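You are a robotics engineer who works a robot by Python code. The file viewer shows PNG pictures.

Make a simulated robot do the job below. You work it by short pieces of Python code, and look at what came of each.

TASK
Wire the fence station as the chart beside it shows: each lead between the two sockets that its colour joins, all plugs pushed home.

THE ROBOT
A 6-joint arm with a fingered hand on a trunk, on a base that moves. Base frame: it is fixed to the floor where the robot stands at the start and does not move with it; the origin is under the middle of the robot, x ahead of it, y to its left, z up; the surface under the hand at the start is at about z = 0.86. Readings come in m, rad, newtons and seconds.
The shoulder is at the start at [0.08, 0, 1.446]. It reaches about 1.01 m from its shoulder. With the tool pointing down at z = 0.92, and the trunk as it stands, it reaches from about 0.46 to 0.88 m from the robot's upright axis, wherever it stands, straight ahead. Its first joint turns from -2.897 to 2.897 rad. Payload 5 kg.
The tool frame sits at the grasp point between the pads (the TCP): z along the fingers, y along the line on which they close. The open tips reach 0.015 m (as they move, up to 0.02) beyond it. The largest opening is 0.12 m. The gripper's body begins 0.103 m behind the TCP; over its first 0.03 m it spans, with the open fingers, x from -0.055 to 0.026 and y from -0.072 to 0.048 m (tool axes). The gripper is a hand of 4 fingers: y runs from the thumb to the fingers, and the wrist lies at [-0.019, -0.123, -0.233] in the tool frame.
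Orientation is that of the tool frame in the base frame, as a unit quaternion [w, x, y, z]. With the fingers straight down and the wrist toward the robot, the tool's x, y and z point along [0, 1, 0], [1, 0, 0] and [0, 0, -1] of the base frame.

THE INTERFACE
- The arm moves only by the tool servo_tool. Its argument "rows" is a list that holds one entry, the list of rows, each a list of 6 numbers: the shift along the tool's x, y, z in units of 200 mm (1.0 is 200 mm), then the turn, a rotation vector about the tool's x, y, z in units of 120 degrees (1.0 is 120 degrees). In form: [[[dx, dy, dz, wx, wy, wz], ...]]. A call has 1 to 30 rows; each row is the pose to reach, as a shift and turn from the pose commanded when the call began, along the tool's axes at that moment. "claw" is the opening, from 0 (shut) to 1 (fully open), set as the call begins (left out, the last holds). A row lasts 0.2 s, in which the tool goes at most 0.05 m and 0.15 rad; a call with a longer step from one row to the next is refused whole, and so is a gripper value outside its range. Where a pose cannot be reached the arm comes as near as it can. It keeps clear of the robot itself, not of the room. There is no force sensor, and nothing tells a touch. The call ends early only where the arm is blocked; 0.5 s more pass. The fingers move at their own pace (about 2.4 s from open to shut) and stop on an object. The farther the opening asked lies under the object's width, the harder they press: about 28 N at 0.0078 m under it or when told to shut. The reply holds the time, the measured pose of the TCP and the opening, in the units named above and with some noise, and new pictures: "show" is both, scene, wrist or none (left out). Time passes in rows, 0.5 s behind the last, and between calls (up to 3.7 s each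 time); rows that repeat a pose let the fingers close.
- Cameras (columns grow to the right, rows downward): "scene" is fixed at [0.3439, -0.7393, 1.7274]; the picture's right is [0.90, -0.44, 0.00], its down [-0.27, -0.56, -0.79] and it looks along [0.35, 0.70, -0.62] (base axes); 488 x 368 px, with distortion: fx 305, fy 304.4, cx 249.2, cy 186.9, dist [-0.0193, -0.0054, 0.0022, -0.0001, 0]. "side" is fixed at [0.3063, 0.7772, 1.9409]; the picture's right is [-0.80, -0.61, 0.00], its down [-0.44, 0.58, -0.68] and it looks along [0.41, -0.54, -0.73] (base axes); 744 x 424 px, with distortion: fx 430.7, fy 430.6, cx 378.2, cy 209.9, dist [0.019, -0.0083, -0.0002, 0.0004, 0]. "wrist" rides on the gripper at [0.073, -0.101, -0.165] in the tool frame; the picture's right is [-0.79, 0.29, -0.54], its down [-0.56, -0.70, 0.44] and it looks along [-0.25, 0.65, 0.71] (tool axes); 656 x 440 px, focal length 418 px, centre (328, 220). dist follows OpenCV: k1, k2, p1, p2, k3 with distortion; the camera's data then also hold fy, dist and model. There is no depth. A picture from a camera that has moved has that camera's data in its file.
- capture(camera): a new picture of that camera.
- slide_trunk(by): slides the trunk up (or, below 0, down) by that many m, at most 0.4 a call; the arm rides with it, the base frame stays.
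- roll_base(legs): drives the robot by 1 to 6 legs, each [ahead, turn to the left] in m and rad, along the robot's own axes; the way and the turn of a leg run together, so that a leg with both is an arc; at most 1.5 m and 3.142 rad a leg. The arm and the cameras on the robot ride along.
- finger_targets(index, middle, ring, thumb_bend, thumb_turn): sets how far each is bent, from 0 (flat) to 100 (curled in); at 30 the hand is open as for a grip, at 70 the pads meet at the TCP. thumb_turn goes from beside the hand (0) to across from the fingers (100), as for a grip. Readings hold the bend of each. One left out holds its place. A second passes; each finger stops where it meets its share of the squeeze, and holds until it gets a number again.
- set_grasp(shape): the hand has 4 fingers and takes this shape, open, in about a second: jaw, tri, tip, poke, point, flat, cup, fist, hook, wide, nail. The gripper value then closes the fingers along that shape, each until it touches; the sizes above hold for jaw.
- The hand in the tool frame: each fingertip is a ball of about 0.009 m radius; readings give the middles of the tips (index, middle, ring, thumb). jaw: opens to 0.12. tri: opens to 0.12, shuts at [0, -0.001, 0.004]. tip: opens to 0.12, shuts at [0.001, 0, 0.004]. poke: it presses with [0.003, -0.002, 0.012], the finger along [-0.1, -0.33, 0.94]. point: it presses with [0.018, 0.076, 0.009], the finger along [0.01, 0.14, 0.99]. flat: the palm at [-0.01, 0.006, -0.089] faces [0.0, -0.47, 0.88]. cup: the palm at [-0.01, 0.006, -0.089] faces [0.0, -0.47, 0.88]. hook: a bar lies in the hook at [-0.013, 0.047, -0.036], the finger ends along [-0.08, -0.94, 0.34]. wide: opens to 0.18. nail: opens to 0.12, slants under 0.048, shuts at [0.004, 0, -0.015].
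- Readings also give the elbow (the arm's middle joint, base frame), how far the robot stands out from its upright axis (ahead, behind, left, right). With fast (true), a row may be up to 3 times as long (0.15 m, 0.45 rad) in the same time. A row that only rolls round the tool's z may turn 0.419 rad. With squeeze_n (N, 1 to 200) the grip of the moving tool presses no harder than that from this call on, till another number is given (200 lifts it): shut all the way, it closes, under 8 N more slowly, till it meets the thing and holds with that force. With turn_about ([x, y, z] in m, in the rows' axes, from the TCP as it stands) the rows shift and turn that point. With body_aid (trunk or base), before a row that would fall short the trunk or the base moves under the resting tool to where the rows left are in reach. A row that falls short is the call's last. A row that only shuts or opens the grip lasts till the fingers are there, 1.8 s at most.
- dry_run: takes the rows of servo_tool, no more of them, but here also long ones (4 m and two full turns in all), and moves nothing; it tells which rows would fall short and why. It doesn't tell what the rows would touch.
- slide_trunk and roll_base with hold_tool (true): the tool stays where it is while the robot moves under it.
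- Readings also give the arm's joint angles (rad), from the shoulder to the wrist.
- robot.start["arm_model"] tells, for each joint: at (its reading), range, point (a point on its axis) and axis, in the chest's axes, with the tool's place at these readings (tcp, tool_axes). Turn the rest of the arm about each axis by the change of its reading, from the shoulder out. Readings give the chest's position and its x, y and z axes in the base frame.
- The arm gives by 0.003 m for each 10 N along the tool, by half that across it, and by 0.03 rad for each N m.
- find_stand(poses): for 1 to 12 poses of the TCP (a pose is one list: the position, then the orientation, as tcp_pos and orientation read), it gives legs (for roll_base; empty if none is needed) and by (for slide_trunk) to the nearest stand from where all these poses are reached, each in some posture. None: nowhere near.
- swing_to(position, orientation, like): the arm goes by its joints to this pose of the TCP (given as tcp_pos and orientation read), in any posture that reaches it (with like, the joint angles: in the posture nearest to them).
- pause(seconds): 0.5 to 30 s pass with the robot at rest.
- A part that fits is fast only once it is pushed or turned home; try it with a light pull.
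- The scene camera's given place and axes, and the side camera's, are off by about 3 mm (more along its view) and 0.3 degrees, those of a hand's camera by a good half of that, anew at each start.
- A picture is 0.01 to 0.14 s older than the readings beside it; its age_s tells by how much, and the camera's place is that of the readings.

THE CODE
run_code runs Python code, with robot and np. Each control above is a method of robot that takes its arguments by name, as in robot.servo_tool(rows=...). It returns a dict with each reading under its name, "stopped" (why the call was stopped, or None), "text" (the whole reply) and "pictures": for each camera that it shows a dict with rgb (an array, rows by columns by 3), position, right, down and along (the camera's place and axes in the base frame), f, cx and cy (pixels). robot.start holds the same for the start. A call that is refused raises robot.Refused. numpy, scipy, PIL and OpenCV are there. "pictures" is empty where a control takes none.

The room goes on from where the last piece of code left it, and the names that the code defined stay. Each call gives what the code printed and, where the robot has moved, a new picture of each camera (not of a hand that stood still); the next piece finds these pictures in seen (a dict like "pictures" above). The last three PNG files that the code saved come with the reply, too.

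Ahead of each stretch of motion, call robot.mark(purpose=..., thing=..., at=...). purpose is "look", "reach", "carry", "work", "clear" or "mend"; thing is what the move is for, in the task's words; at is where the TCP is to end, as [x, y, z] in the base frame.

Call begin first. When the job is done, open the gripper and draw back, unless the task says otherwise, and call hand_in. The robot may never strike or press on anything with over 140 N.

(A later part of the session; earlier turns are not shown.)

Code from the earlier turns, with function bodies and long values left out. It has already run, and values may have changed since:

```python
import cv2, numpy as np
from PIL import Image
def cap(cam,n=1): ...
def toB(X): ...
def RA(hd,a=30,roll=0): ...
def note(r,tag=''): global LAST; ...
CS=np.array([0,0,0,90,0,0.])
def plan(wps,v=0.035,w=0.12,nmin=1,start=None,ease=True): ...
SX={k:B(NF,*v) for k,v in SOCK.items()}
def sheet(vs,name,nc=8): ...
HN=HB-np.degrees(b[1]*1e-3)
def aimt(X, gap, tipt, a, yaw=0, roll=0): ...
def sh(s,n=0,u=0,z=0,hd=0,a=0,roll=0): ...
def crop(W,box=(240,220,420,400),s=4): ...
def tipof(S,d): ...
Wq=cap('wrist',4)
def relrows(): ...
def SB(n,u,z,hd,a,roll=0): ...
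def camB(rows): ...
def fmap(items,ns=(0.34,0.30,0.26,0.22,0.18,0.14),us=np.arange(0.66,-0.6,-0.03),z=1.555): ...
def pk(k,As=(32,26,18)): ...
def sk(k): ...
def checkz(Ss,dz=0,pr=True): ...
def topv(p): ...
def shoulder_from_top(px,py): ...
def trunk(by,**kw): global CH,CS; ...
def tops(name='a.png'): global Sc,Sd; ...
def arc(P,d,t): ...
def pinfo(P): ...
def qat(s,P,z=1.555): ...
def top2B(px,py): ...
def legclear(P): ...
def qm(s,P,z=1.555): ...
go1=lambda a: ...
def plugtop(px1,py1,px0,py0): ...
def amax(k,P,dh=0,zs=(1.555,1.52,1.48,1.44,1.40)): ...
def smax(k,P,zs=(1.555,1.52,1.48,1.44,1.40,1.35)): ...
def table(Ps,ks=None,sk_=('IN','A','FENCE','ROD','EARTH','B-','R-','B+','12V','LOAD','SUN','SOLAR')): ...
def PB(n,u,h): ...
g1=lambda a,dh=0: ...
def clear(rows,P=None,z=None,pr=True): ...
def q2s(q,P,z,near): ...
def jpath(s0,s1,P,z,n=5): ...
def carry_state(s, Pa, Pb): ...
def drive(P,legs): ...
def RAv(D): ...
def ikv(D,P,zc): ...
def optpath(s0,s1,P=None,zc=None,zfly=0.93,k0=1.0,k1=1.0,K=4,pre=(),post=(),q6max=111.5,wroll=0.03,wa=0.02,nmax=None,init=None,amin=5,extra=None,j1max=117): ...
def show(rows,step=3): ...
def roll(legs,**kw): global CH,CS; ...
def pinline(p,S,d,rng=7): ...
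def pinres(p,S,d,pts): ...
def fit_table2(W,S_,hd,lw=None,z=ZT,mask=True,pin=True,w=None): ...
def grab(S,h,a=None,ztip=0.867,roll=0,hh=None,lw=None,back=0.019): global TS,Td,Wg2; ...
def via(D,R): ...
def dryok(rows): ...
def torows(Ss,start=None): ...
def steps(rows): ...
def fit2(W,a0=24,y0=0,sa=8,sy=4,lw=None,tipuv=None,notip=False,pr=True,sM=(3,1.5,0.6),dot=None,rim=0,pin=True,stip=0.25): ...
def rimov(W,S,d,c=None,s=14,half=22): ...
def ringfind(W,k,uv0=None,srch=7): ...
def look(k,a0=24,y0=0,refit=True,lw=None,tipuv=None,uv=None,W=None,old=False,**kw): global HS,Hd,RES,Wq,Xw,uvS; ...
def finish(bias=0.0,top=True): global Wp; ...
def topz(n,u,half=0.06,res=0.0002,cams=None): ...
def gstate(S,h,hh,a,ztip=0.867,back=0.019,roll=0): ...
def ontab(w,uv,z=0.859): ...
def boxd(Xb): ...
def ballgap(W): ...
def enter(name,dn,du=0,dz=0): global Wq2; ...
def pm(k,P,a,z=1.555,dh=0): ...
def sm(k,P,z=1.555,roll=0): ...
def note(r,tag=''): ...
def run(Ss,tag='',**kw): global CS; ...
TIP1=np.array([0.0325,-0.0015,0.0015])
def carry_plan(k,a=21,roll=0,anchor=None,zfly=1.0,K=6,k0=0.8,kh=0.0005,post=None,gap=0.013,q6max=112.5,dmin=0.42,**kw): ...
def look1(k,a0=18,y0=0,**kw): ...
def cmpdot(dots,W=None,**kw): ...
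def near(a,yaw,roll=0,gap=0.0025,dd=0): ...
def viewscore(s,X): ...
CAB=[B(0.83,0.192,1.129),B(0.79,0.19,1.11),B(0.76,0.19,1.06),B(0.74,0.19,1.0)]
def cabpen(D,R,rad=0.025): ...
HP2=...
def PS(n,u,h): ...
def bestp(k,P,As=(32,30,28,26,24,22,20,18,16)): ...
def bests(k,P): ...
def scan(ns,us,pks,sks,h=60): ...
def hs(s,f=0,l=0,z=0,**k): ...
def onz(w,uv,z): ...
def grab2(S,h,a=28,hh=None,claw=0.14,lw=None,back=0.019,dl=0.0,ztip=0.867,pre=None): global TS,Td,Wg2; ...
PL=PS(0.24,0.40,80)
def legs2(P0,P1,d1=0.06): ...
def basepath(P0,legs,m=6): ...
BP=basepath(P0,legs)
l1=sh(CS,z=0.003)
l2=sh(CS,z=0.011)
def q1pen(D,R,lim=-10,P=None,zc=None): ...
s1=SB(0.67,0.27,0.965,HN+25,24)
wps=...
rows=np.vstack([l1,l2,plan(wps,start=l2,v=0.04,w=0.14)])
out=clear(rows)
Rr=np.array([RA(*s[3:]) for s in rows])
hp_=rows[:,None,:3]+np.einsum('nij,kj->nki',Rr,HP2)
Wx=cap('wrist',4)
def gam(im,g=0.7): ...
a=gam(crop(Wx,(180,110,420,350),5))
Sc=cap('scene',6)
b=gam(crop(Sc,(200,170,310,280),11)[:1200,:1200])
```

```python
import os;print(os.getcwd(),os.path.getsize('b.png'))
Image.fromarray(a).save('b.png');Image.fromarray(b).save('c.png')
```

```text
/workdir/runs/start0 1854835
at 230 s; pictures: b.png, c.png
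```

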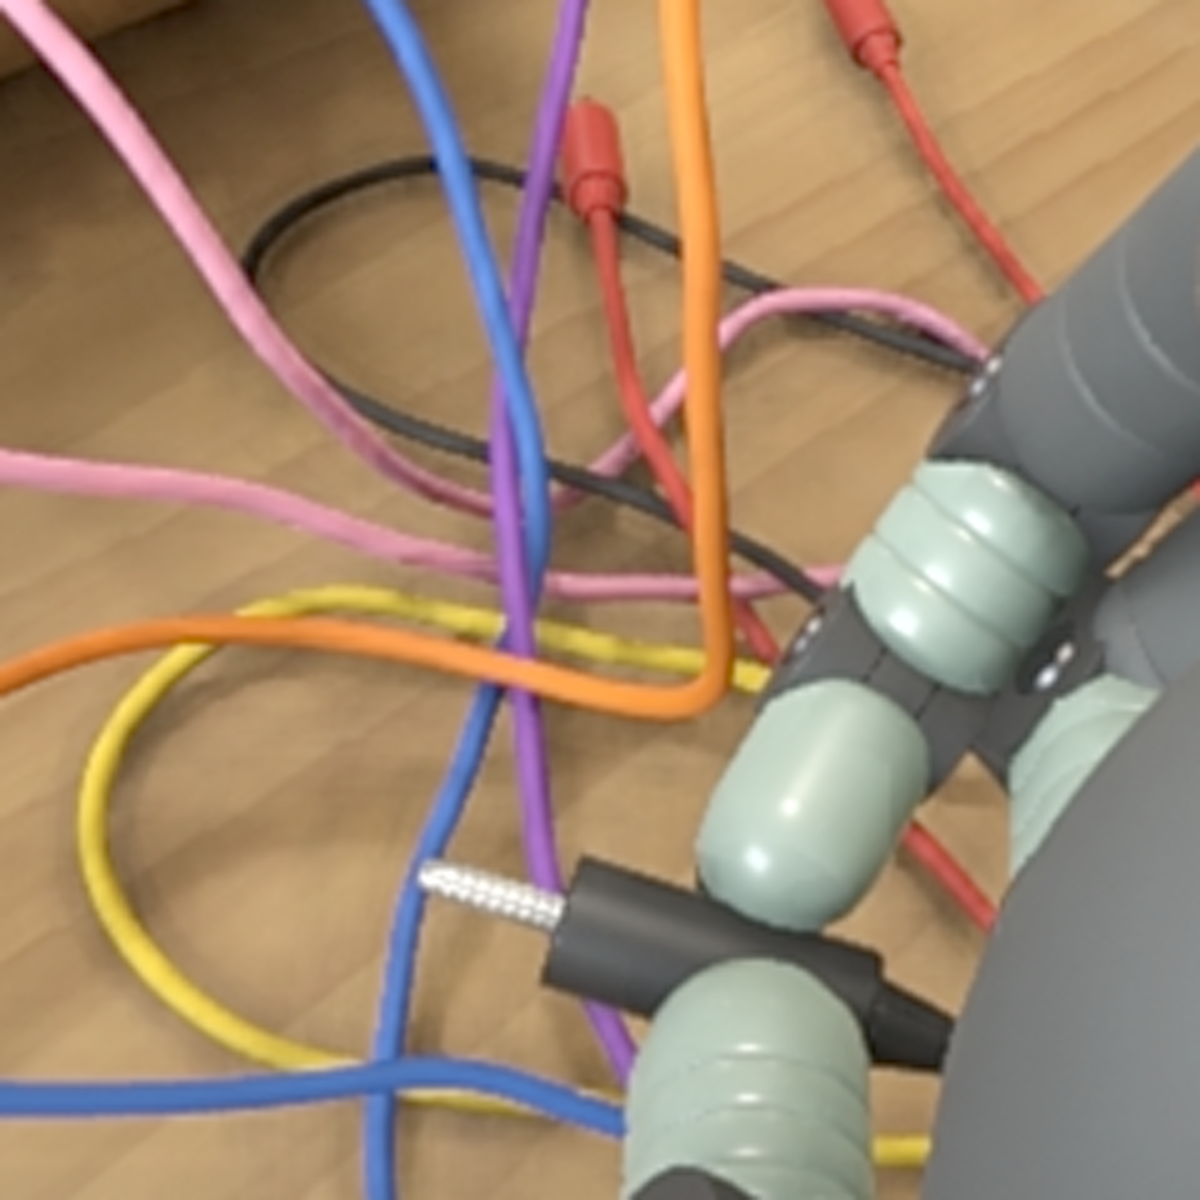

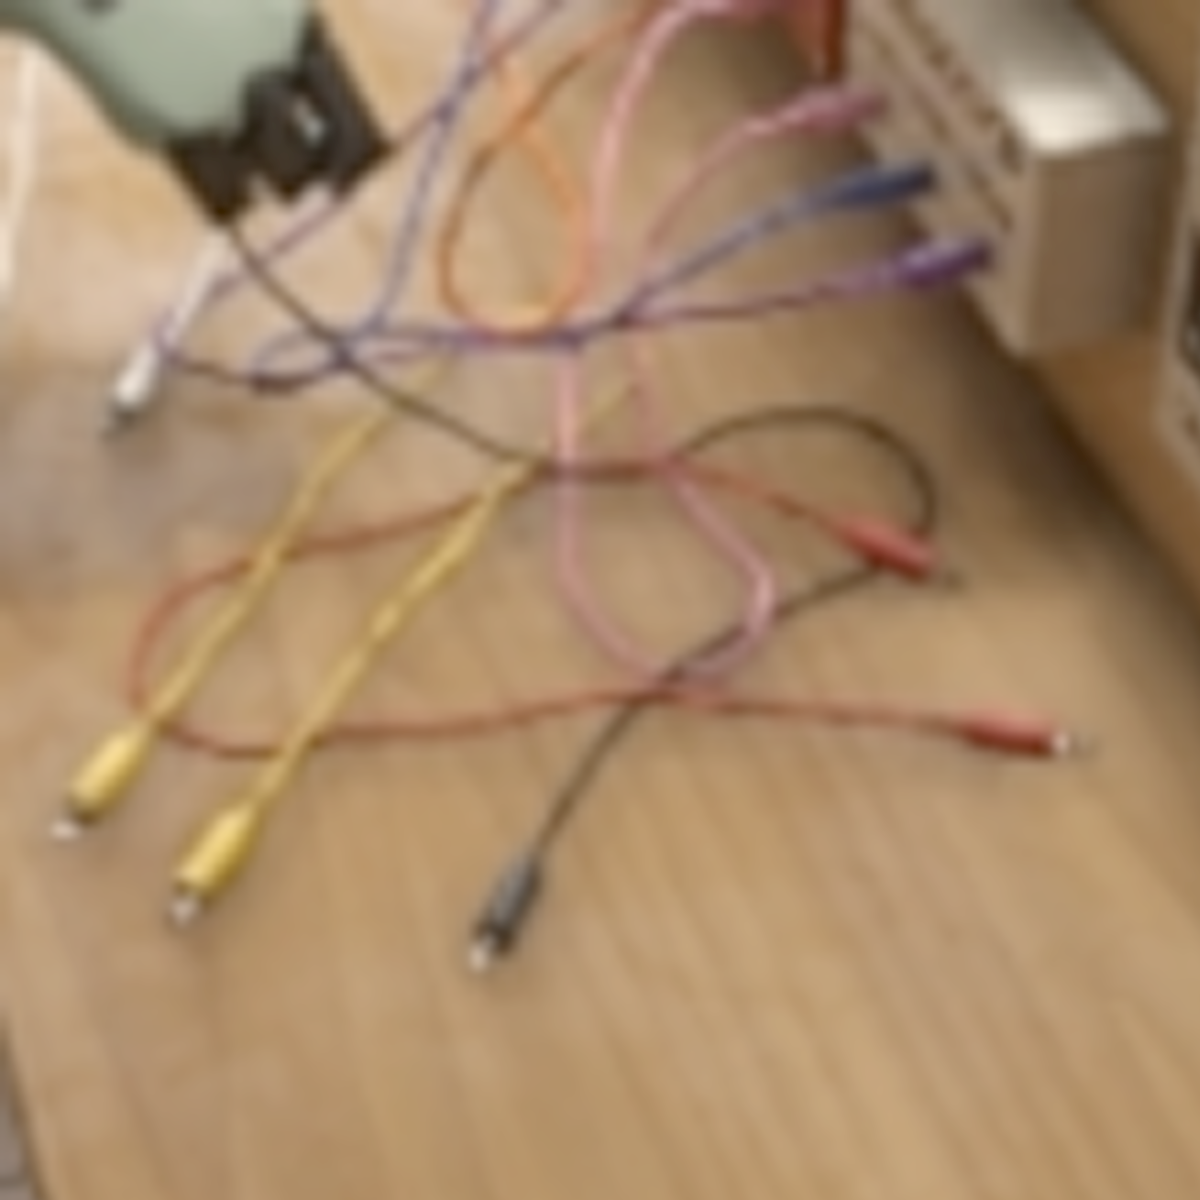

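```python
P0=np.array(LAST['robot x, y, heading']);legs=legs2(P0,PL);print(legs)
print([round(legclear(P_),3) for P_ in basepath(P0,legs)])
r=roll(legs,hold_tool=True)
```

```text
[[0.06, 1.0731262834013646], [0.2725573477260186, -0.29750480532791607]]
[np.float64(0.422), np.float64(0.421), np.float64(0.422), np.float64(0.425), np.float64(0.43), np.float64(0.436), np.float64(0.444), np.float64(0.482), np.float64(0.52), np.float64(0.557), np.float64(0.534), np.float64(0.494), np.float64(0.454)]
base t 245.3 stop None tcpB [0.6691 0.272  0.9654] open 0.005 q [ 94. -13.   0. 113. -19. -61.  64.] chest [0.224  0.3239 1.5543]
None 
base n0.224 u0.324 sh n0.237 u0.403 hdrel 81 wanted base n0.226 u0.321 sh n0.240 u0.400 hdrel 80 leg 0.453
sync-exp [-0.9  2.   0.4] [-0.2  -0.33 -0.09]
at 245 s; pictures: scene, wrist, side
```

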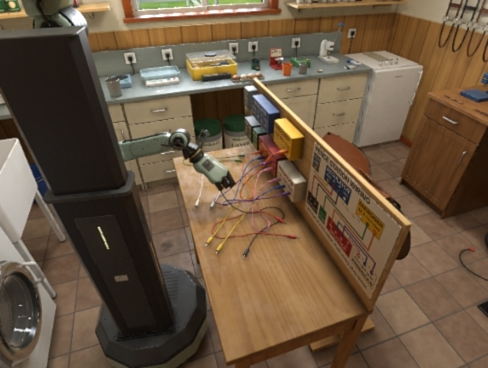

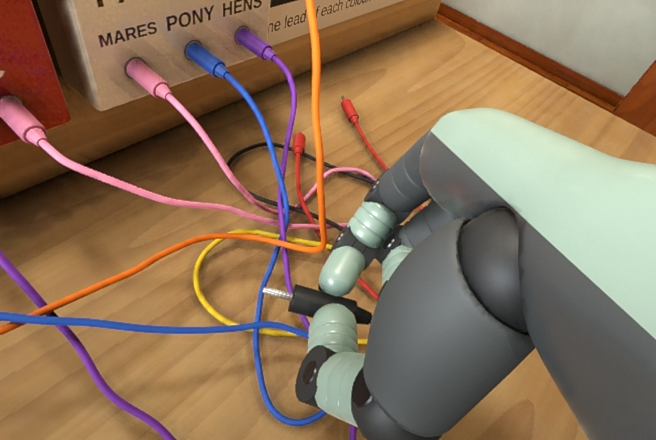

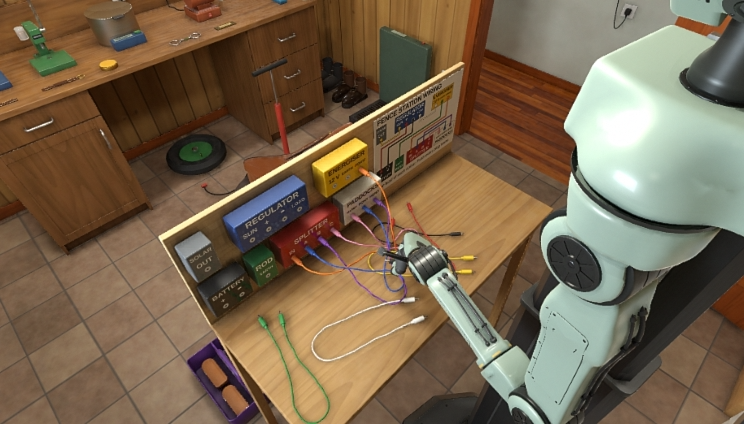

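```python
s1=aimt(SX['B-'],0.013,TIP1,22,0,2);print(toB(s1[:3]),{k:toB(v).round(3).tolist() for k,v in SX.items()})
wps=[SB(0.67,0.42,0.985,HN+15,24),SB(0.70,0.60,0.975,HN+4,23,2),sh(s1,n=-0.02),s1]
rows=plan(wps,v=0.035,w=0.12);out=clear(rows);show(rows,2);print(steps(rows),dryok(rows))
print(np.round(np.array(LAST['fingertips'])[[0,3]]*1e3,1))
Wx=cap('wrist',3);HS,Hd,x,im=fit2(Wx,22,0,dot=0.0,stip=0.5,lw=0.8);sheet([im],'t.png')
```

```text
[0.8434 0.6238 0.9582] {'SOLAR': [0.887, 0.673, 1.129], 'SUN': [0.887, 0.553, 1.129], 'R+': [0.887, 0.505, 1.129], 'R-': [0.887, 0.457, 1.129], 'LOAD': [0.886, 0.409, 1.129], '12V': [0.886, 0.287, 1.129], 'EARTH': [0.886, 0.239, 1.129], 'FENCE': [0.886, 0.191, 1.129], 'B+': [0.887, 0.673, 0.969], 'B-': [0.887, 0.625, 0.969], 'ROD': [0.887, 0.543, 0.969], 'IN': [0.887, 0.458, 0.969], 'A': [0.886, 0.41, 0.969], 'B': [0.886, 0.362, 0.969], 'C': [0.886, 0.314, 0.969], 'MARES': [0.886, 0.233, 0.969], 'PONY': [0.886, 0.185, 0.969], 'HERD': [0.886, 0.137, 0.969]}
rows 15 joint margin 13.5(row 9) hand 34 cam 34 wrist 148 | over table hand 139 cam 283 q [  42.  -13.    0.   48.  -42. -102.   69.] [ 89.  36.   0. 115. -22. -63. 134.]
    [0.669 0.29  0.968] [24. 24. -0.]
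    [0.671 0.357 0.975] [20. 24.  0.]
    [0.675 0.424 0.98 ] [15. 24.  0.]
    [0.682 0.491 0.981] [11. 24.  1.]
    [0.698 0.557 0.977] [ 7. 23.  2.]
    [0.742 0.605 0.969] [ 3. 23.  2.]
    [0.807 0.62  0.961] [ 1. 22.  2.]
    [0.843 0.624 0.958] [ 0. 22.  2.]
    [0.843 0.624 0.958] [ 0. 22.  2.]
(np.float64(0.03369130041592588), np.float64(0.038467538342799375)) True
[[  4.8  11.  -14.9]
 [ -0.3 -13.4 -17.3]]
hand: x [ 1.45  1.26  2.1  21.79 -5.74] dot -0.000 tip [31.3 -4.9  3.2] dist 197.3 e 1.43 tipuv [261.7 289.2]
at 245 s; pictures: scene, wrist, side, t.png
```

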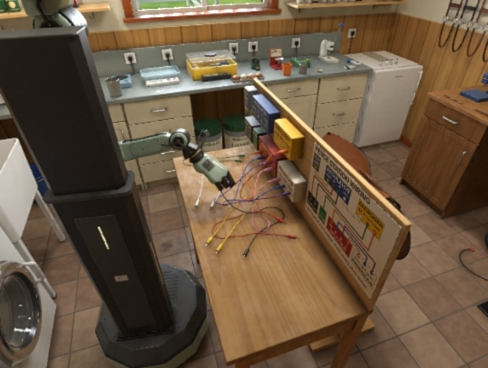

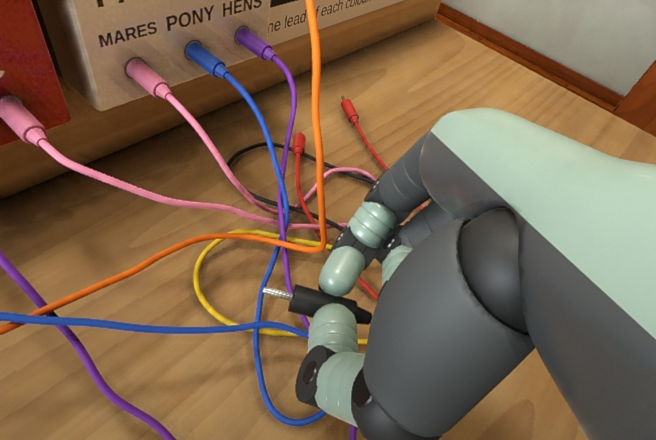

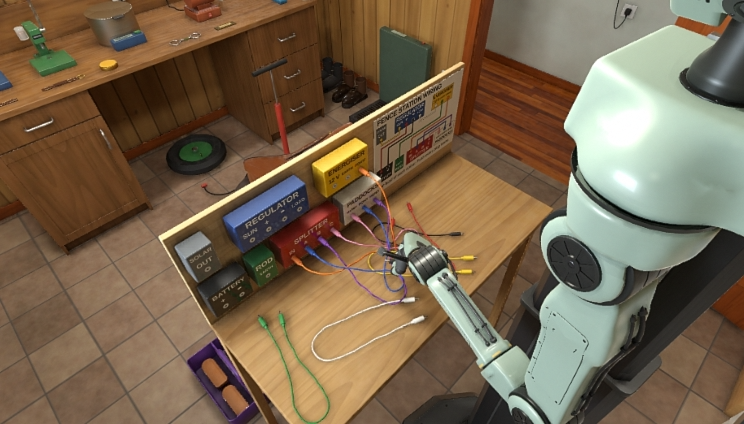

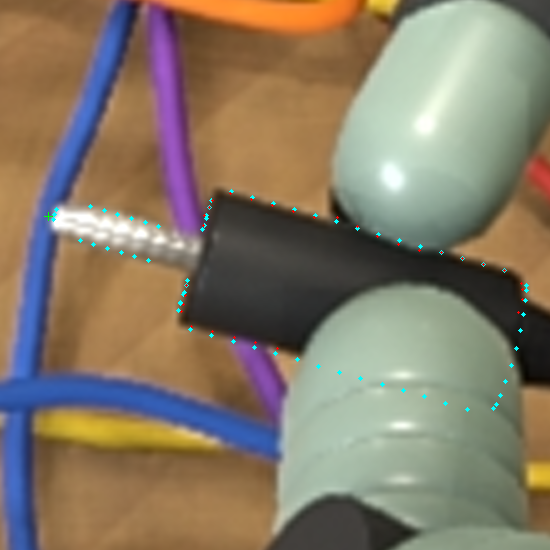

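```python
s1=aimt(SX['B-'],0.013,tipof(HS,Hd),22,-3,2)
wps=[SB(0.67,0.42,0.985,HN+15,24),SB(0.70,0.60,0.975,HN+2,23,2),sh(s1,n=-0.02),s1]
rows=plan(wps,v=0.032,w=0.12);out=clear(rows)
robot.mark(purpose='carry',thing='black lead, first plug, to BATTERY -',at=s1[:3].tolist())
r=run(rows,'carry')
look1('B-',21,-5,lw=0.8);tops()
```

```text
rows 16 joint margin 12.3(row 10) hand 34 cam 29 wrist 142 | over table hand 141 cam 284 q [  41.  -13.    0.   45.  -43. -103.   69.] [ 90.  38.   0. 115. -22. -63. 137.]
carry t 249.0 stop None tcpB [0.8447 0.6203 0.9597] open 0.0049 q [ 47.  38.   0.  44. -40. -90. 138.] chest [0.2242 0.3234 1.5542]
   errB mm [ 1.  -1.6 -0.3] deg [-0.38 -0.06 -0.13] tips [[4.8, 11.0, -14.9], [1.5, -13.0, -17.0]]
hand: x [ 2.01  1.26  1.69 18.94 -0.46] dot 0.005 tip [32.7 -2.   1.6] dist 197.2 e 1.27 tipuv [263.9 281.6]
ring [242.8 281.9] 36.7
sock in tool [40.3 -5.4  6.6] dist 198.3 vs map [-2.  -0.5 -0.1] act-cmd [ 1.3 -0.4 -0.3]
socket-tip [ 9.1  2.9 -1.6]
plug in world: left -2.9 up 3.1
at 249 s; pictures: scene, wrist, side, q.png, t.png, a.png
```

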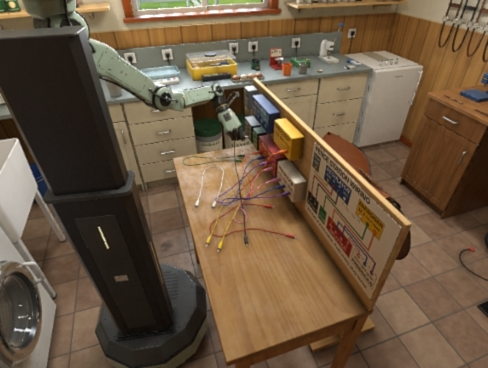

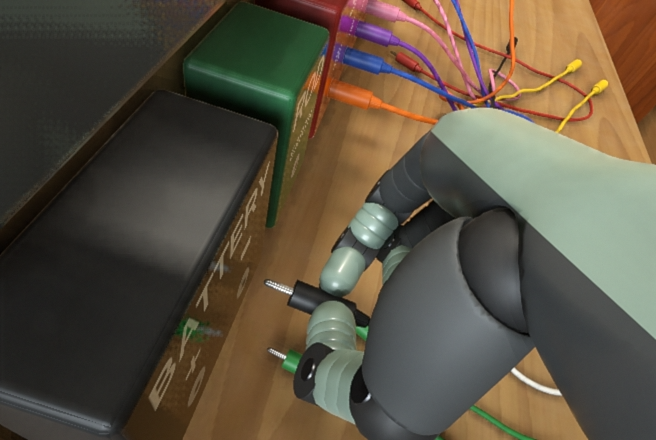

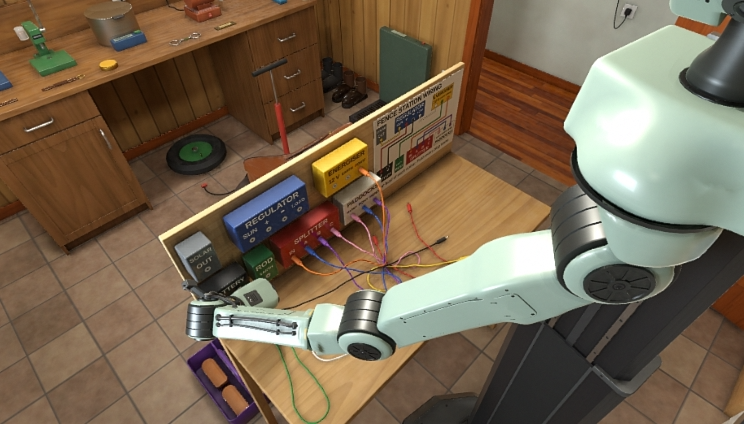

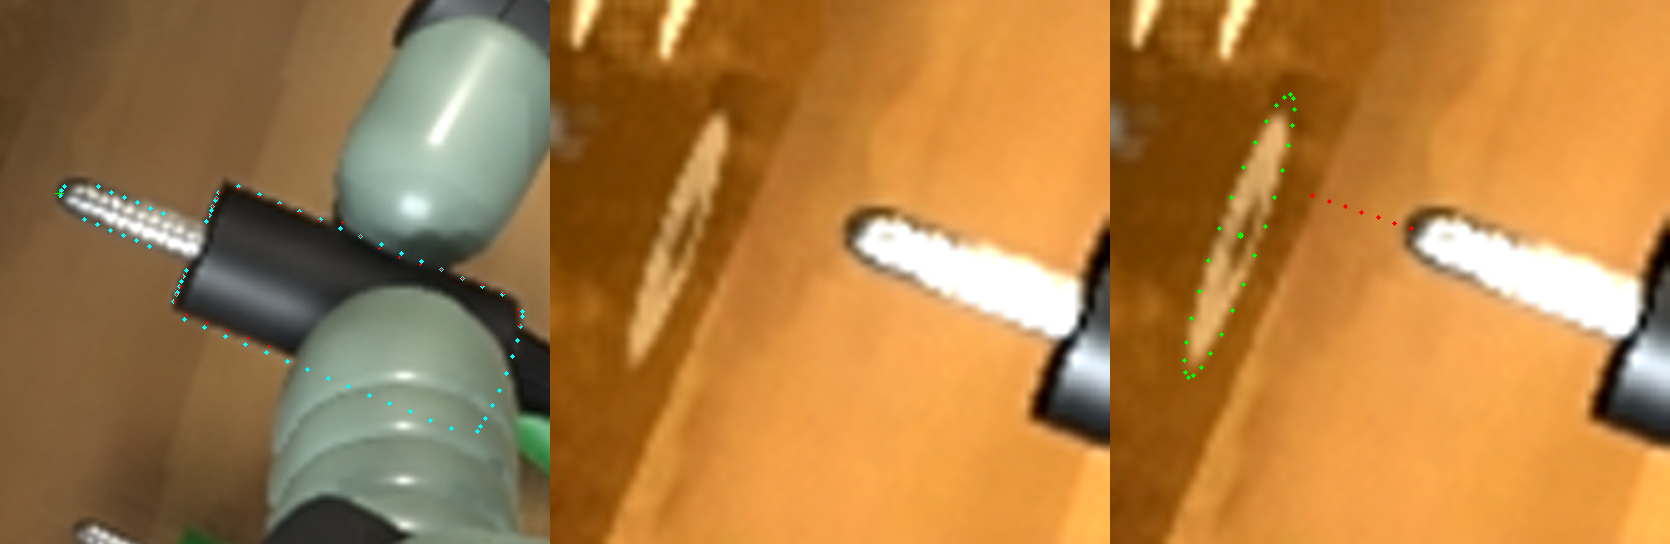

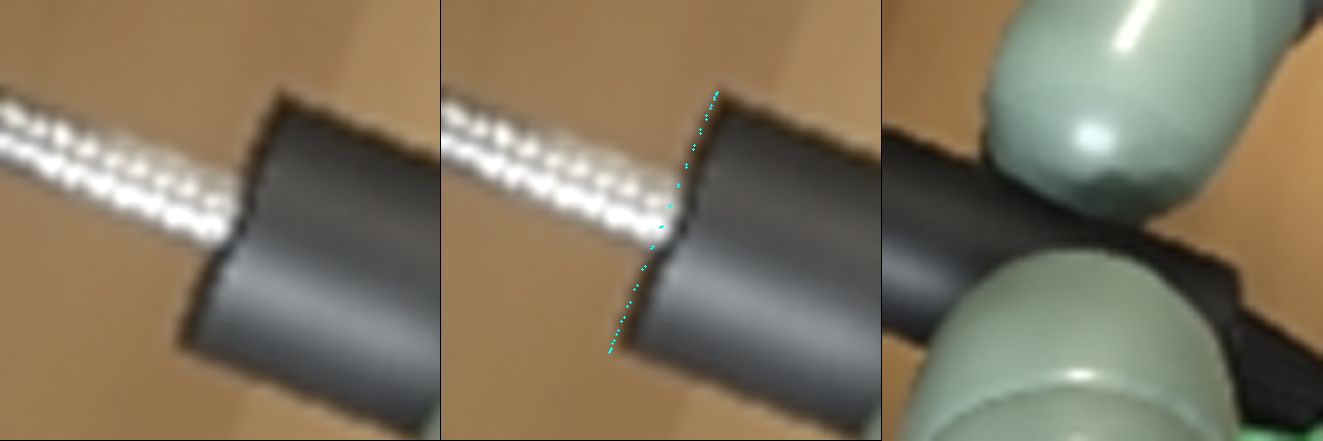

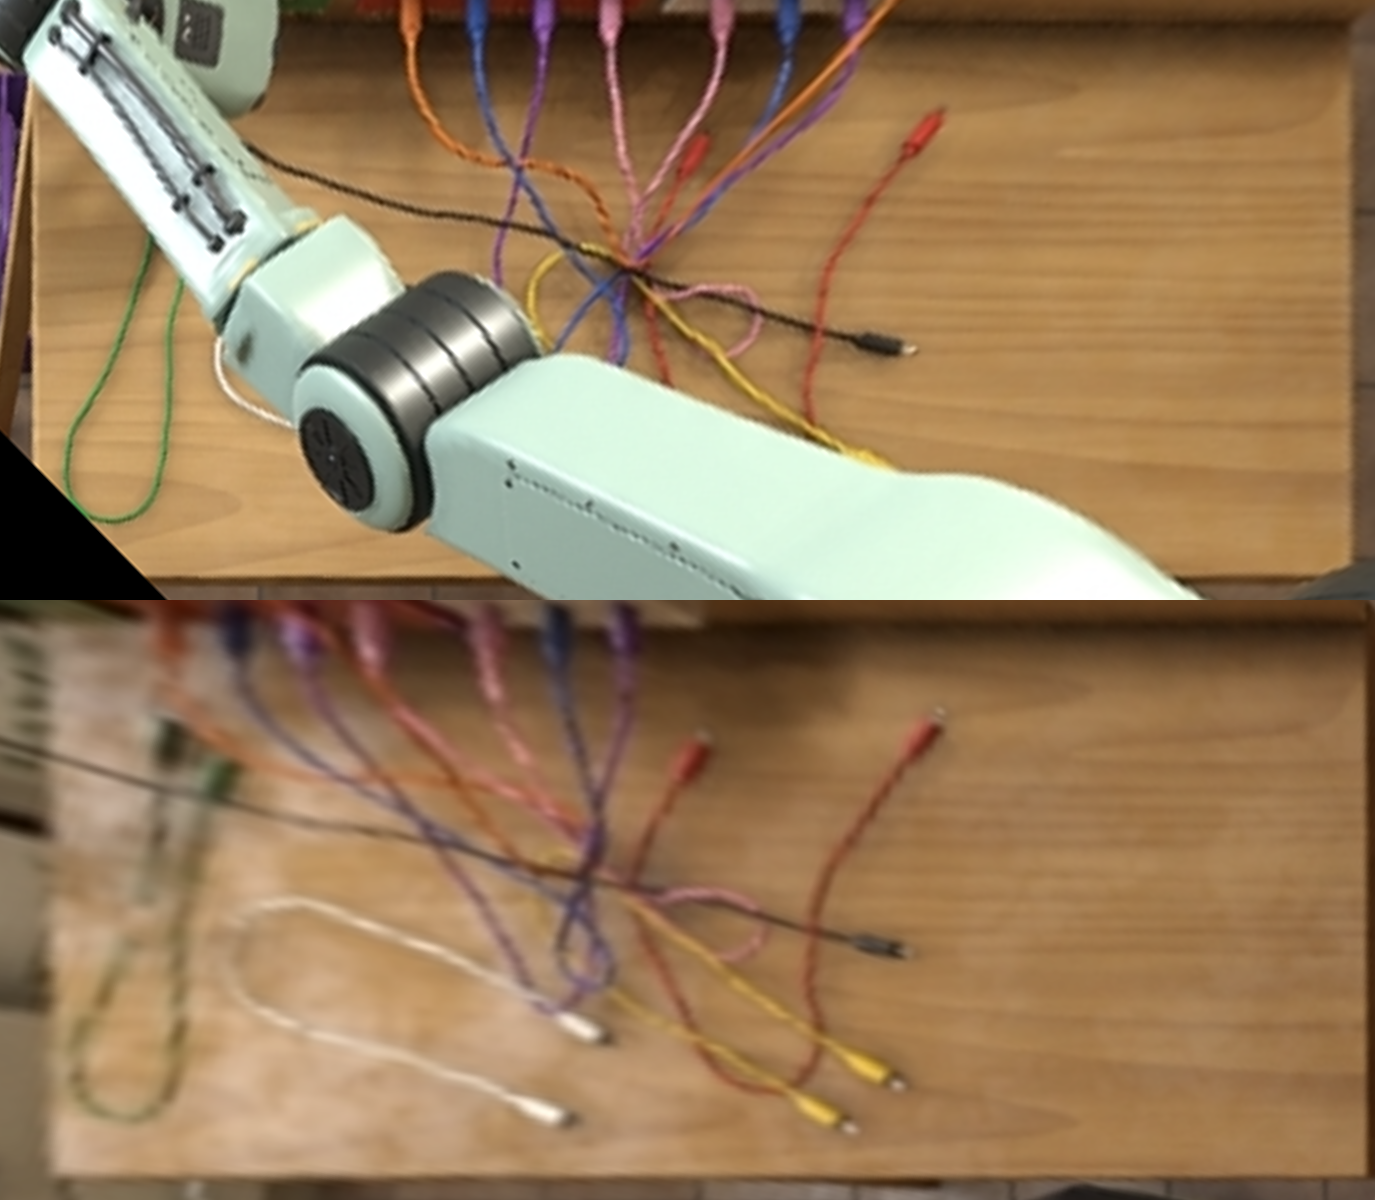

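```python
cmpdot([-0.05,-0.02,0.02],lw=0.8)
```

```text
hand: x [ 1.86  1.31  1.81 16.27 -2.04] dot -0.050 tip [32.9 -2.8  0.3] dist 195.5 e 1.28 tipuv [263.9 281.4]
     tip resid 0.37
hand: x [ 1.97  1.31  1.79 17.7  -1.17] dot -0.020 tip [32.8 -2.3  1. ] dist 196.5 e 1.27 tipuv [263.9 281.3]
     tip resid 0.22
hand: x [ 1.95  1.28  1.73 19.65  0.03] dot 0.020 tip [32.5 -1.7  2. ] dist 197.7 e 1.24 tipuv [263.9 281.2]
     tip resid 0.41
at 249 s; pictures: t.png
```

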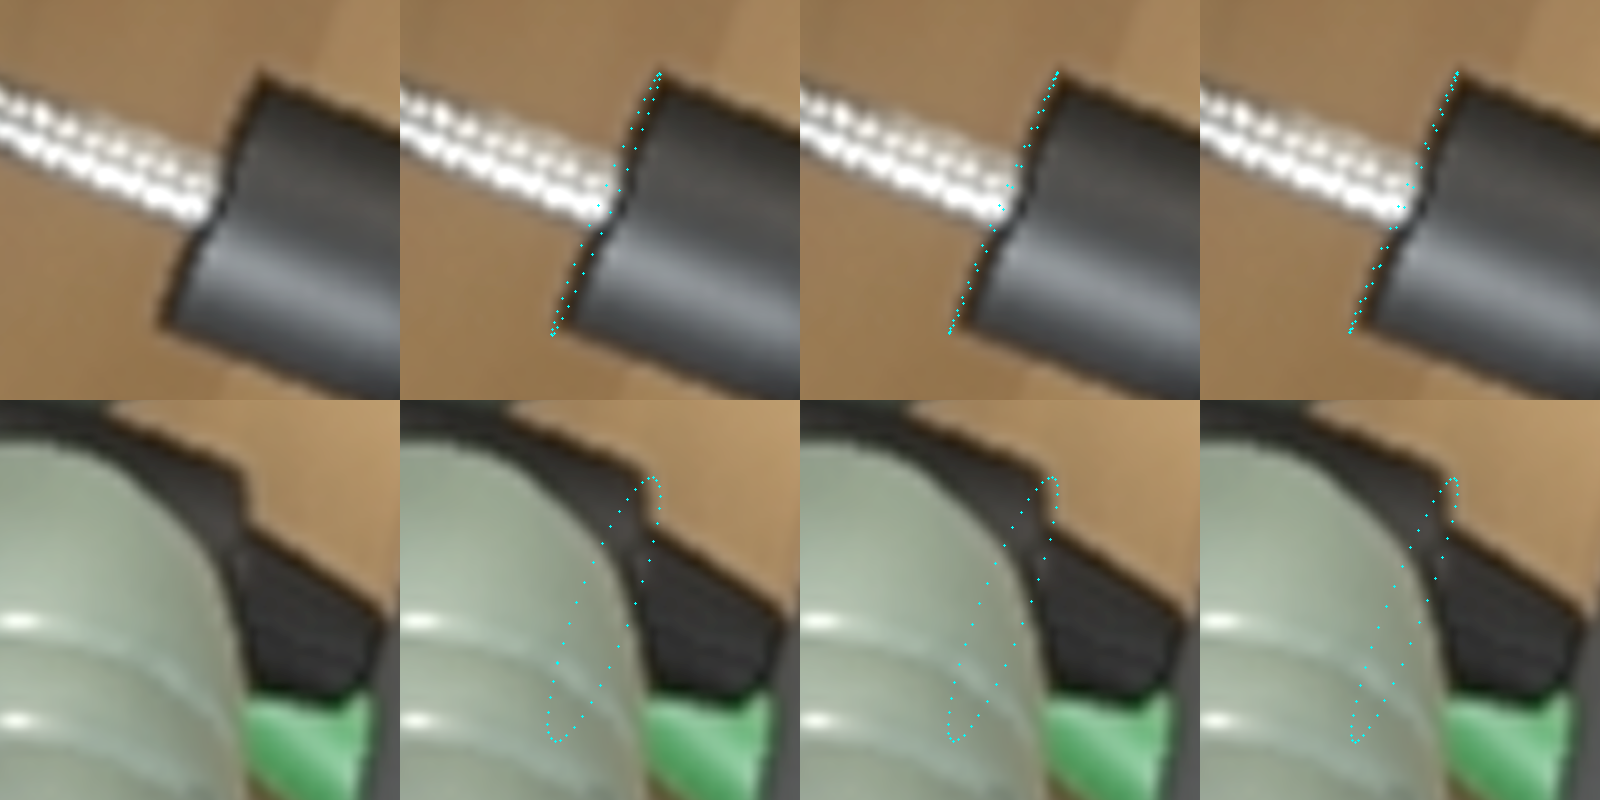

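```python
HS,Hd,x,im=fit2(Wq,18.5,-1,dot=-0.008,stip=.5,lw=0.8)
r=near(20.5,0,roll=2,gap=0.002);camB([CS])
look1('B-',18.5,-1,dot=-0.008,stip=.5,lw=0.8)
```

```text
hand: x [ 2.01  1.3   1.76 18.27 -0.82] dot -0.008 tip [32.7 -2.1  1.3] dist 196.8 e 1.26 tipuv [263.9 281.3]
rows 3 joint margin 25.0(row 0) hand 26 cam 22 wrist 135 | over table hand 142 cam 283 q [ 47.  38.   0.  44. -40. -90. 134.] [ 47.  38.   0.  45. -39. -89. 136.]
near t 249.9 stop None tcpB [0.852  0.6218 0.9571] open 0.0048 q [ 47.  38.   0.  44. -39. -88. 134.] chest [0.2242 0.3237 1.5542]
   errB mm [ 1.4 -1.2 -1.8] deg [ 0.06 -0.16  0.11] tips [[7.3, 9.8, -14.8], [1.6, -14.6, -16.3]]
cam n max 0.862 at [0.8621 0.7165 1.1421]
hand: x [ 2.92  1.22  2.57 20.02 -4.35] dot -0.008 tip [32.8 -4.2  3.3] dist 197.5 e 1.23 tipuv [260.1 285.9]
ring [260.2 277.9] 23.5
sock in tool [35.1 -1.9  1.3] dist 196.4 vs map [-2.  -0.8  0.2] act-cmd [ 1.2 -0.5 -1.1]
socket-tip [ 1.4 -2.3  2.7]
plug in world: left 4.3 up 0.9
at 250 s; pictures: scene, wrist, side, q.png, t.png
```

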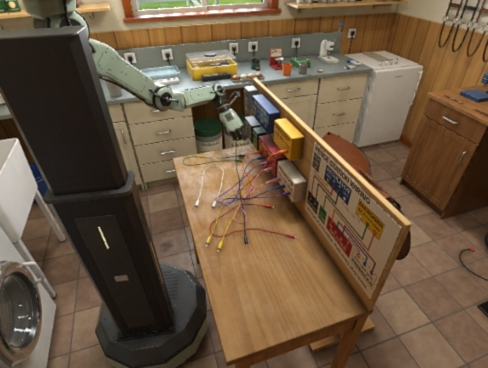

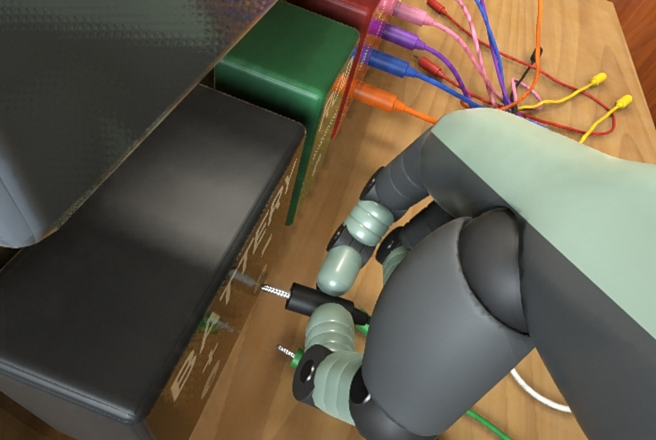

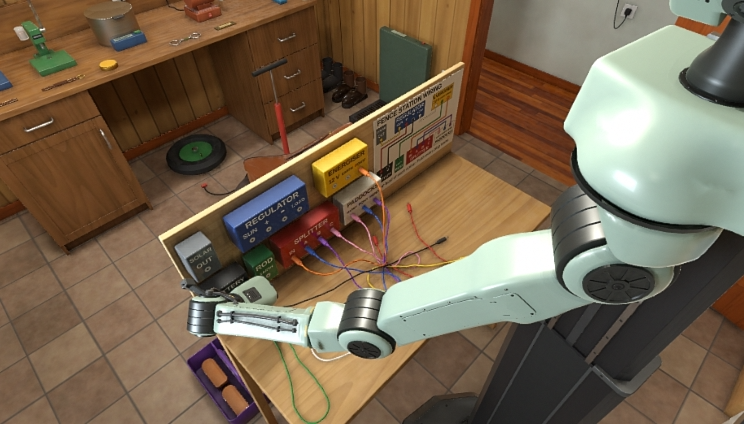

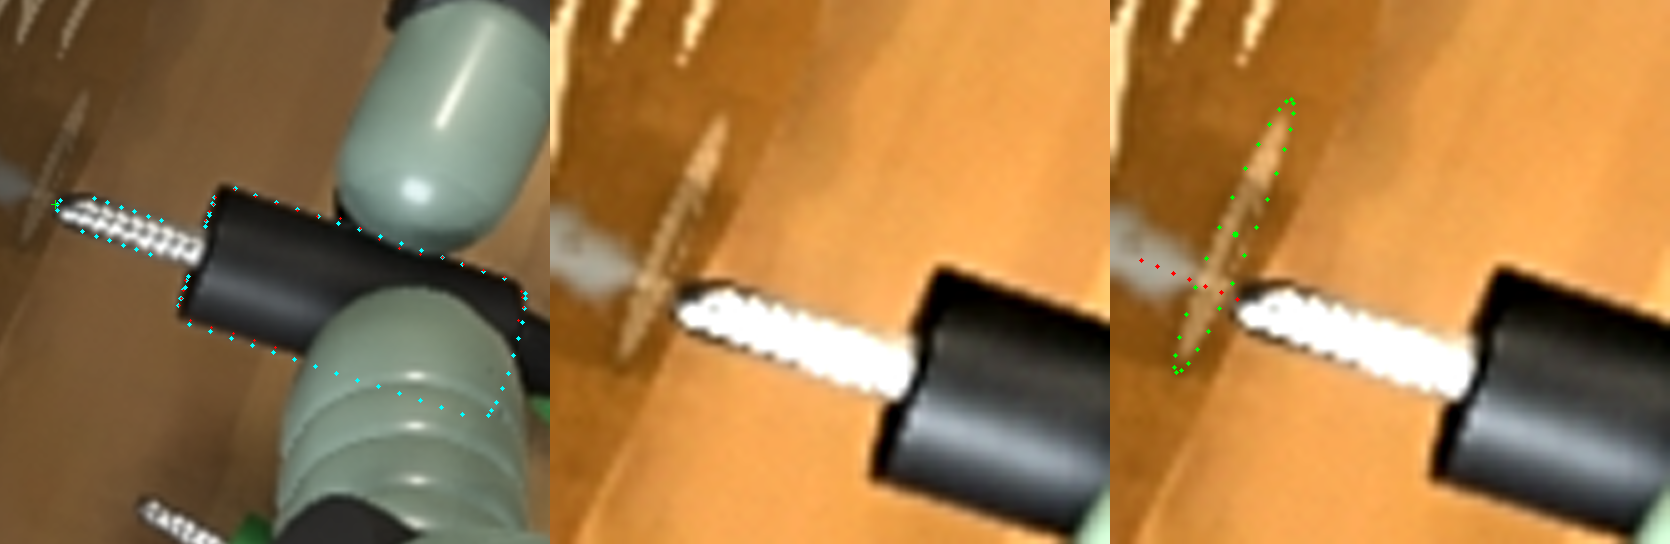

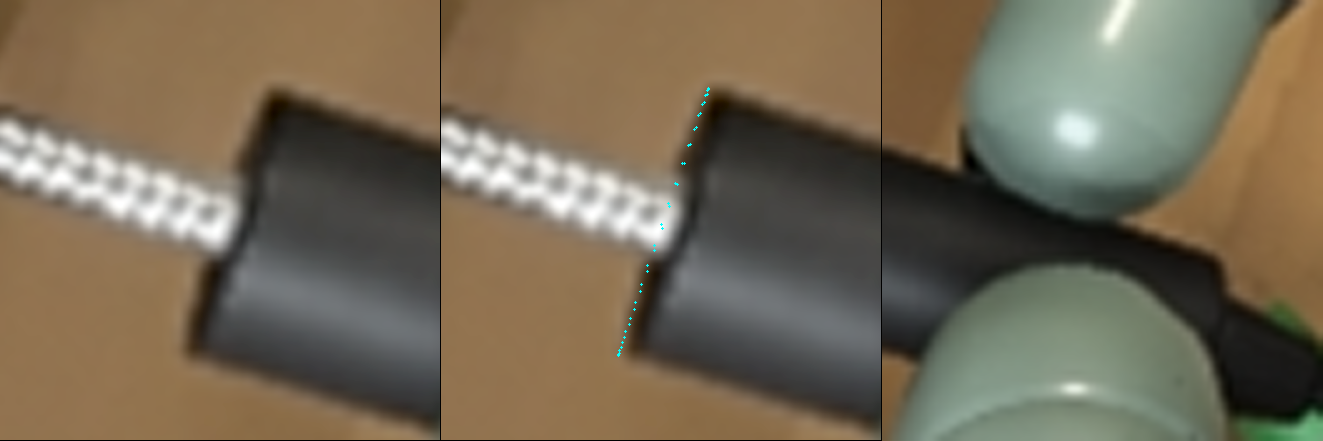

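```python
look('B-',19,-5,dot=-0.03,stip=.5,lw=0.8,W=Wq,uv=(260.0,278.2))
cmpdot([-0.06,-0.03,0.0],lw=0.8)
```

```text
hand: x [ 2.86  1.32  2.72 18.96 -4.96] dot -0.030 tip [32.9 -4.4  2.9] dist 197.0 e 1.26 tipuv [260. 286.]
sock in tool [35.1 -2.1  1.3] dist 196.4 vs map [-2.  -0.7  0.1] act-cmd [ 1.2 -0.5 -1.1]
socket-tip [ 1.5 -2.4  2.2]
plug in world: left 4.9 up 2.0
hand: x [ 2.74  1.28  2.68 17.51 -5.83] dot -0.060 tip [33.  -4.9  2. ] dist 196.0 e 1.27 tipuv [260.  286.1]
     tip resid 0.61
hand: x [ 2.86  1.34  2.76 18.95 -4.94] dot -0.030 tip [32.8 -4.4  2.9] dist 197.1 e 1.27 tipuv [260.1 286. ]
     tip resid 0.43
hand: x [ 2.93  1.22  2.56 20.42 -4.14] dot 0.000 tip [32.8 -4.1  3.5] dist 197.8 e 1.23 tipuv [260.1 285.9]
     tip resid 0.31
at 250 s; pictures: q.png, t.png
```

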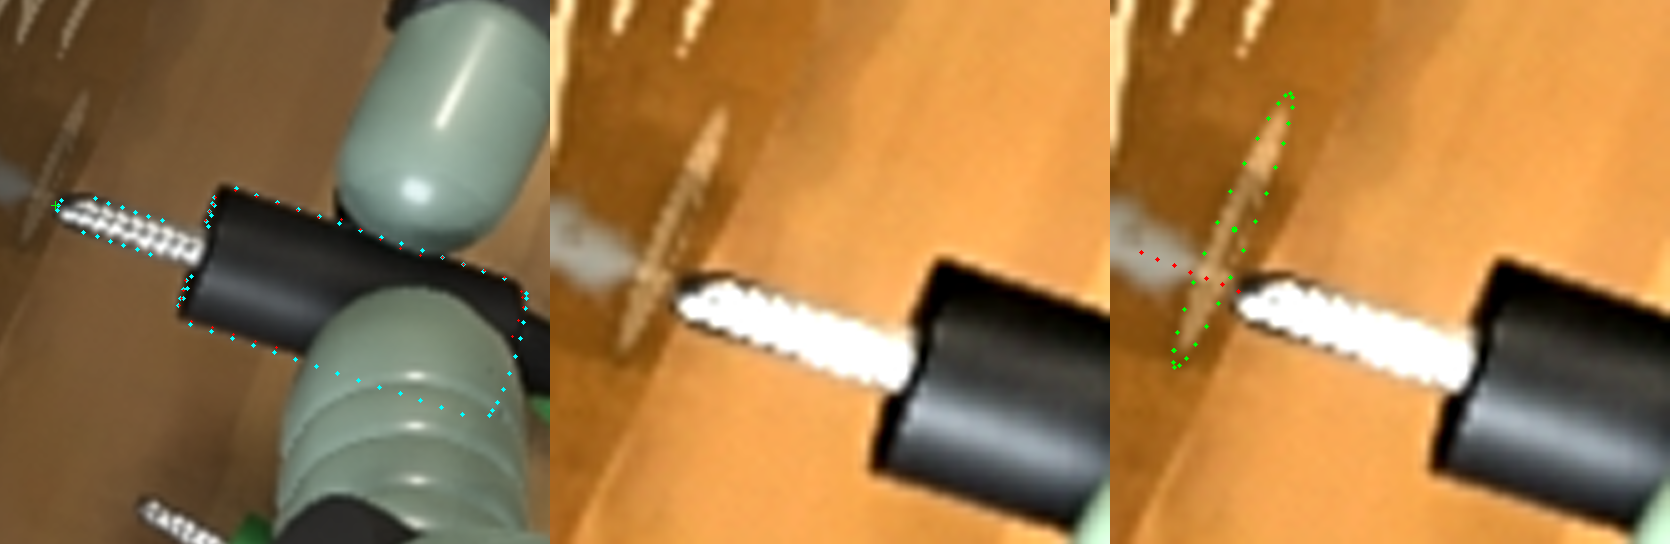

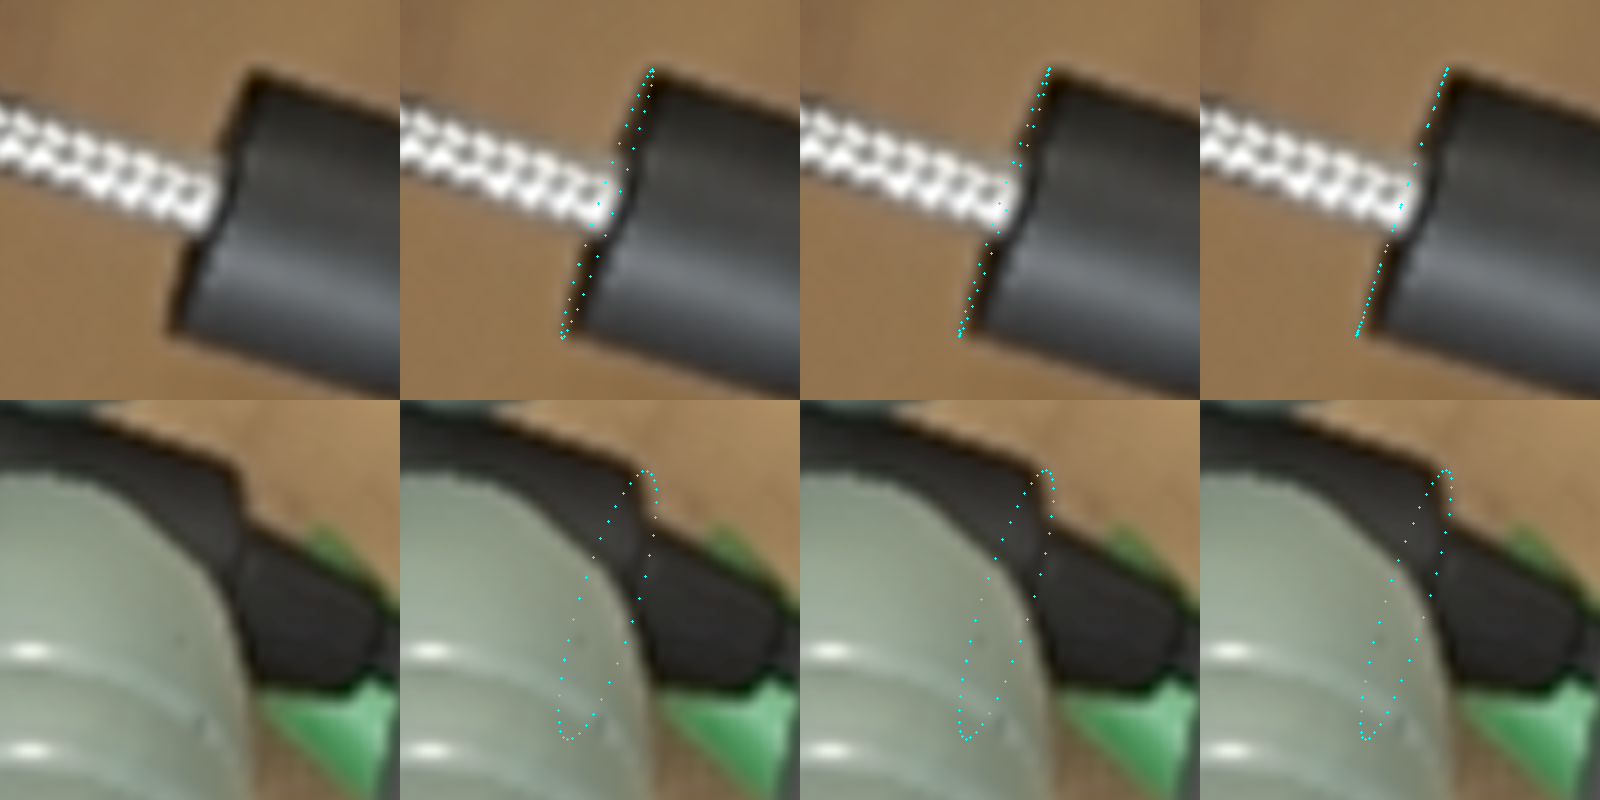

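```python
look('B-',19,-5,dot=-0.04,stip=.5,lw=0.8,W=Wq,uv=(260.0,278.2))
r=near(20.5,-3,roll=2,gap=0.0018);camB([CS])
look1('B-',19,-4,dot=-0.04,stip=.5,lw=0.8)
```

```text
hand: x [ 2.81  1.25  2.62 18.47 -5.25] dot -0.040 tip [32.9 -4.6  2.5] dist 196.6 e 1.24 tipuv [260. 286.]
sock in tool [35.1 -2.1  1.3] dist 196.4 vs map [-2.  -0.7  0.1] act-cmd [ 1.2 -0.5 -1.1]
socket-tip [ 1.6 -2.6  1.8]
plug in world: left 5.2 up 2.5
rows 3 joint margin 23.1(row 2) hand 27 cam 17 wrist 130 | over table hand 143 cam 284 q [ 47.  39.   0.  41. -39. -90. 135.] [ 47.  40.   0.  43. -39. -89. 137.]
near t 250.9 stop None tcpB [0.8506 0.6224 0.9594] open 0.0048 q [ 47.  40.   0.  41. -39. -89. 137.] chest [0.2242 0.3235 1.5542]
   errB mm [ 0.4  0.4 -1.5] deg [ 0.28  0.09 -0.12] tips [[7.3, 9.8, -14.8], [1.6, -14.6, -16.3]]
cam n max 0.867 at [0.8666 0.7149 1.1441]
hand: x [ 2.84  1.39  2.91 18.5  -5.29] dot -0.039 tip [32.8 -4.5  2.8] dist 196.9 e 1.28 tipuv [260.1 286.5]
ring [256.8 286.4] 14.4
sock in tool [34.2 -5.4  3.4] dist 196.7 vs map [-2.6  1.  -0.8] act-cmd [ 0.8  0.7 -1.5]
socket-tip [ 1.6  0.8 -0.1]
plug in world: left 2.0 up 2.0
at 251 s; pictures: scene, wrist, side, q.png, t.png
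```

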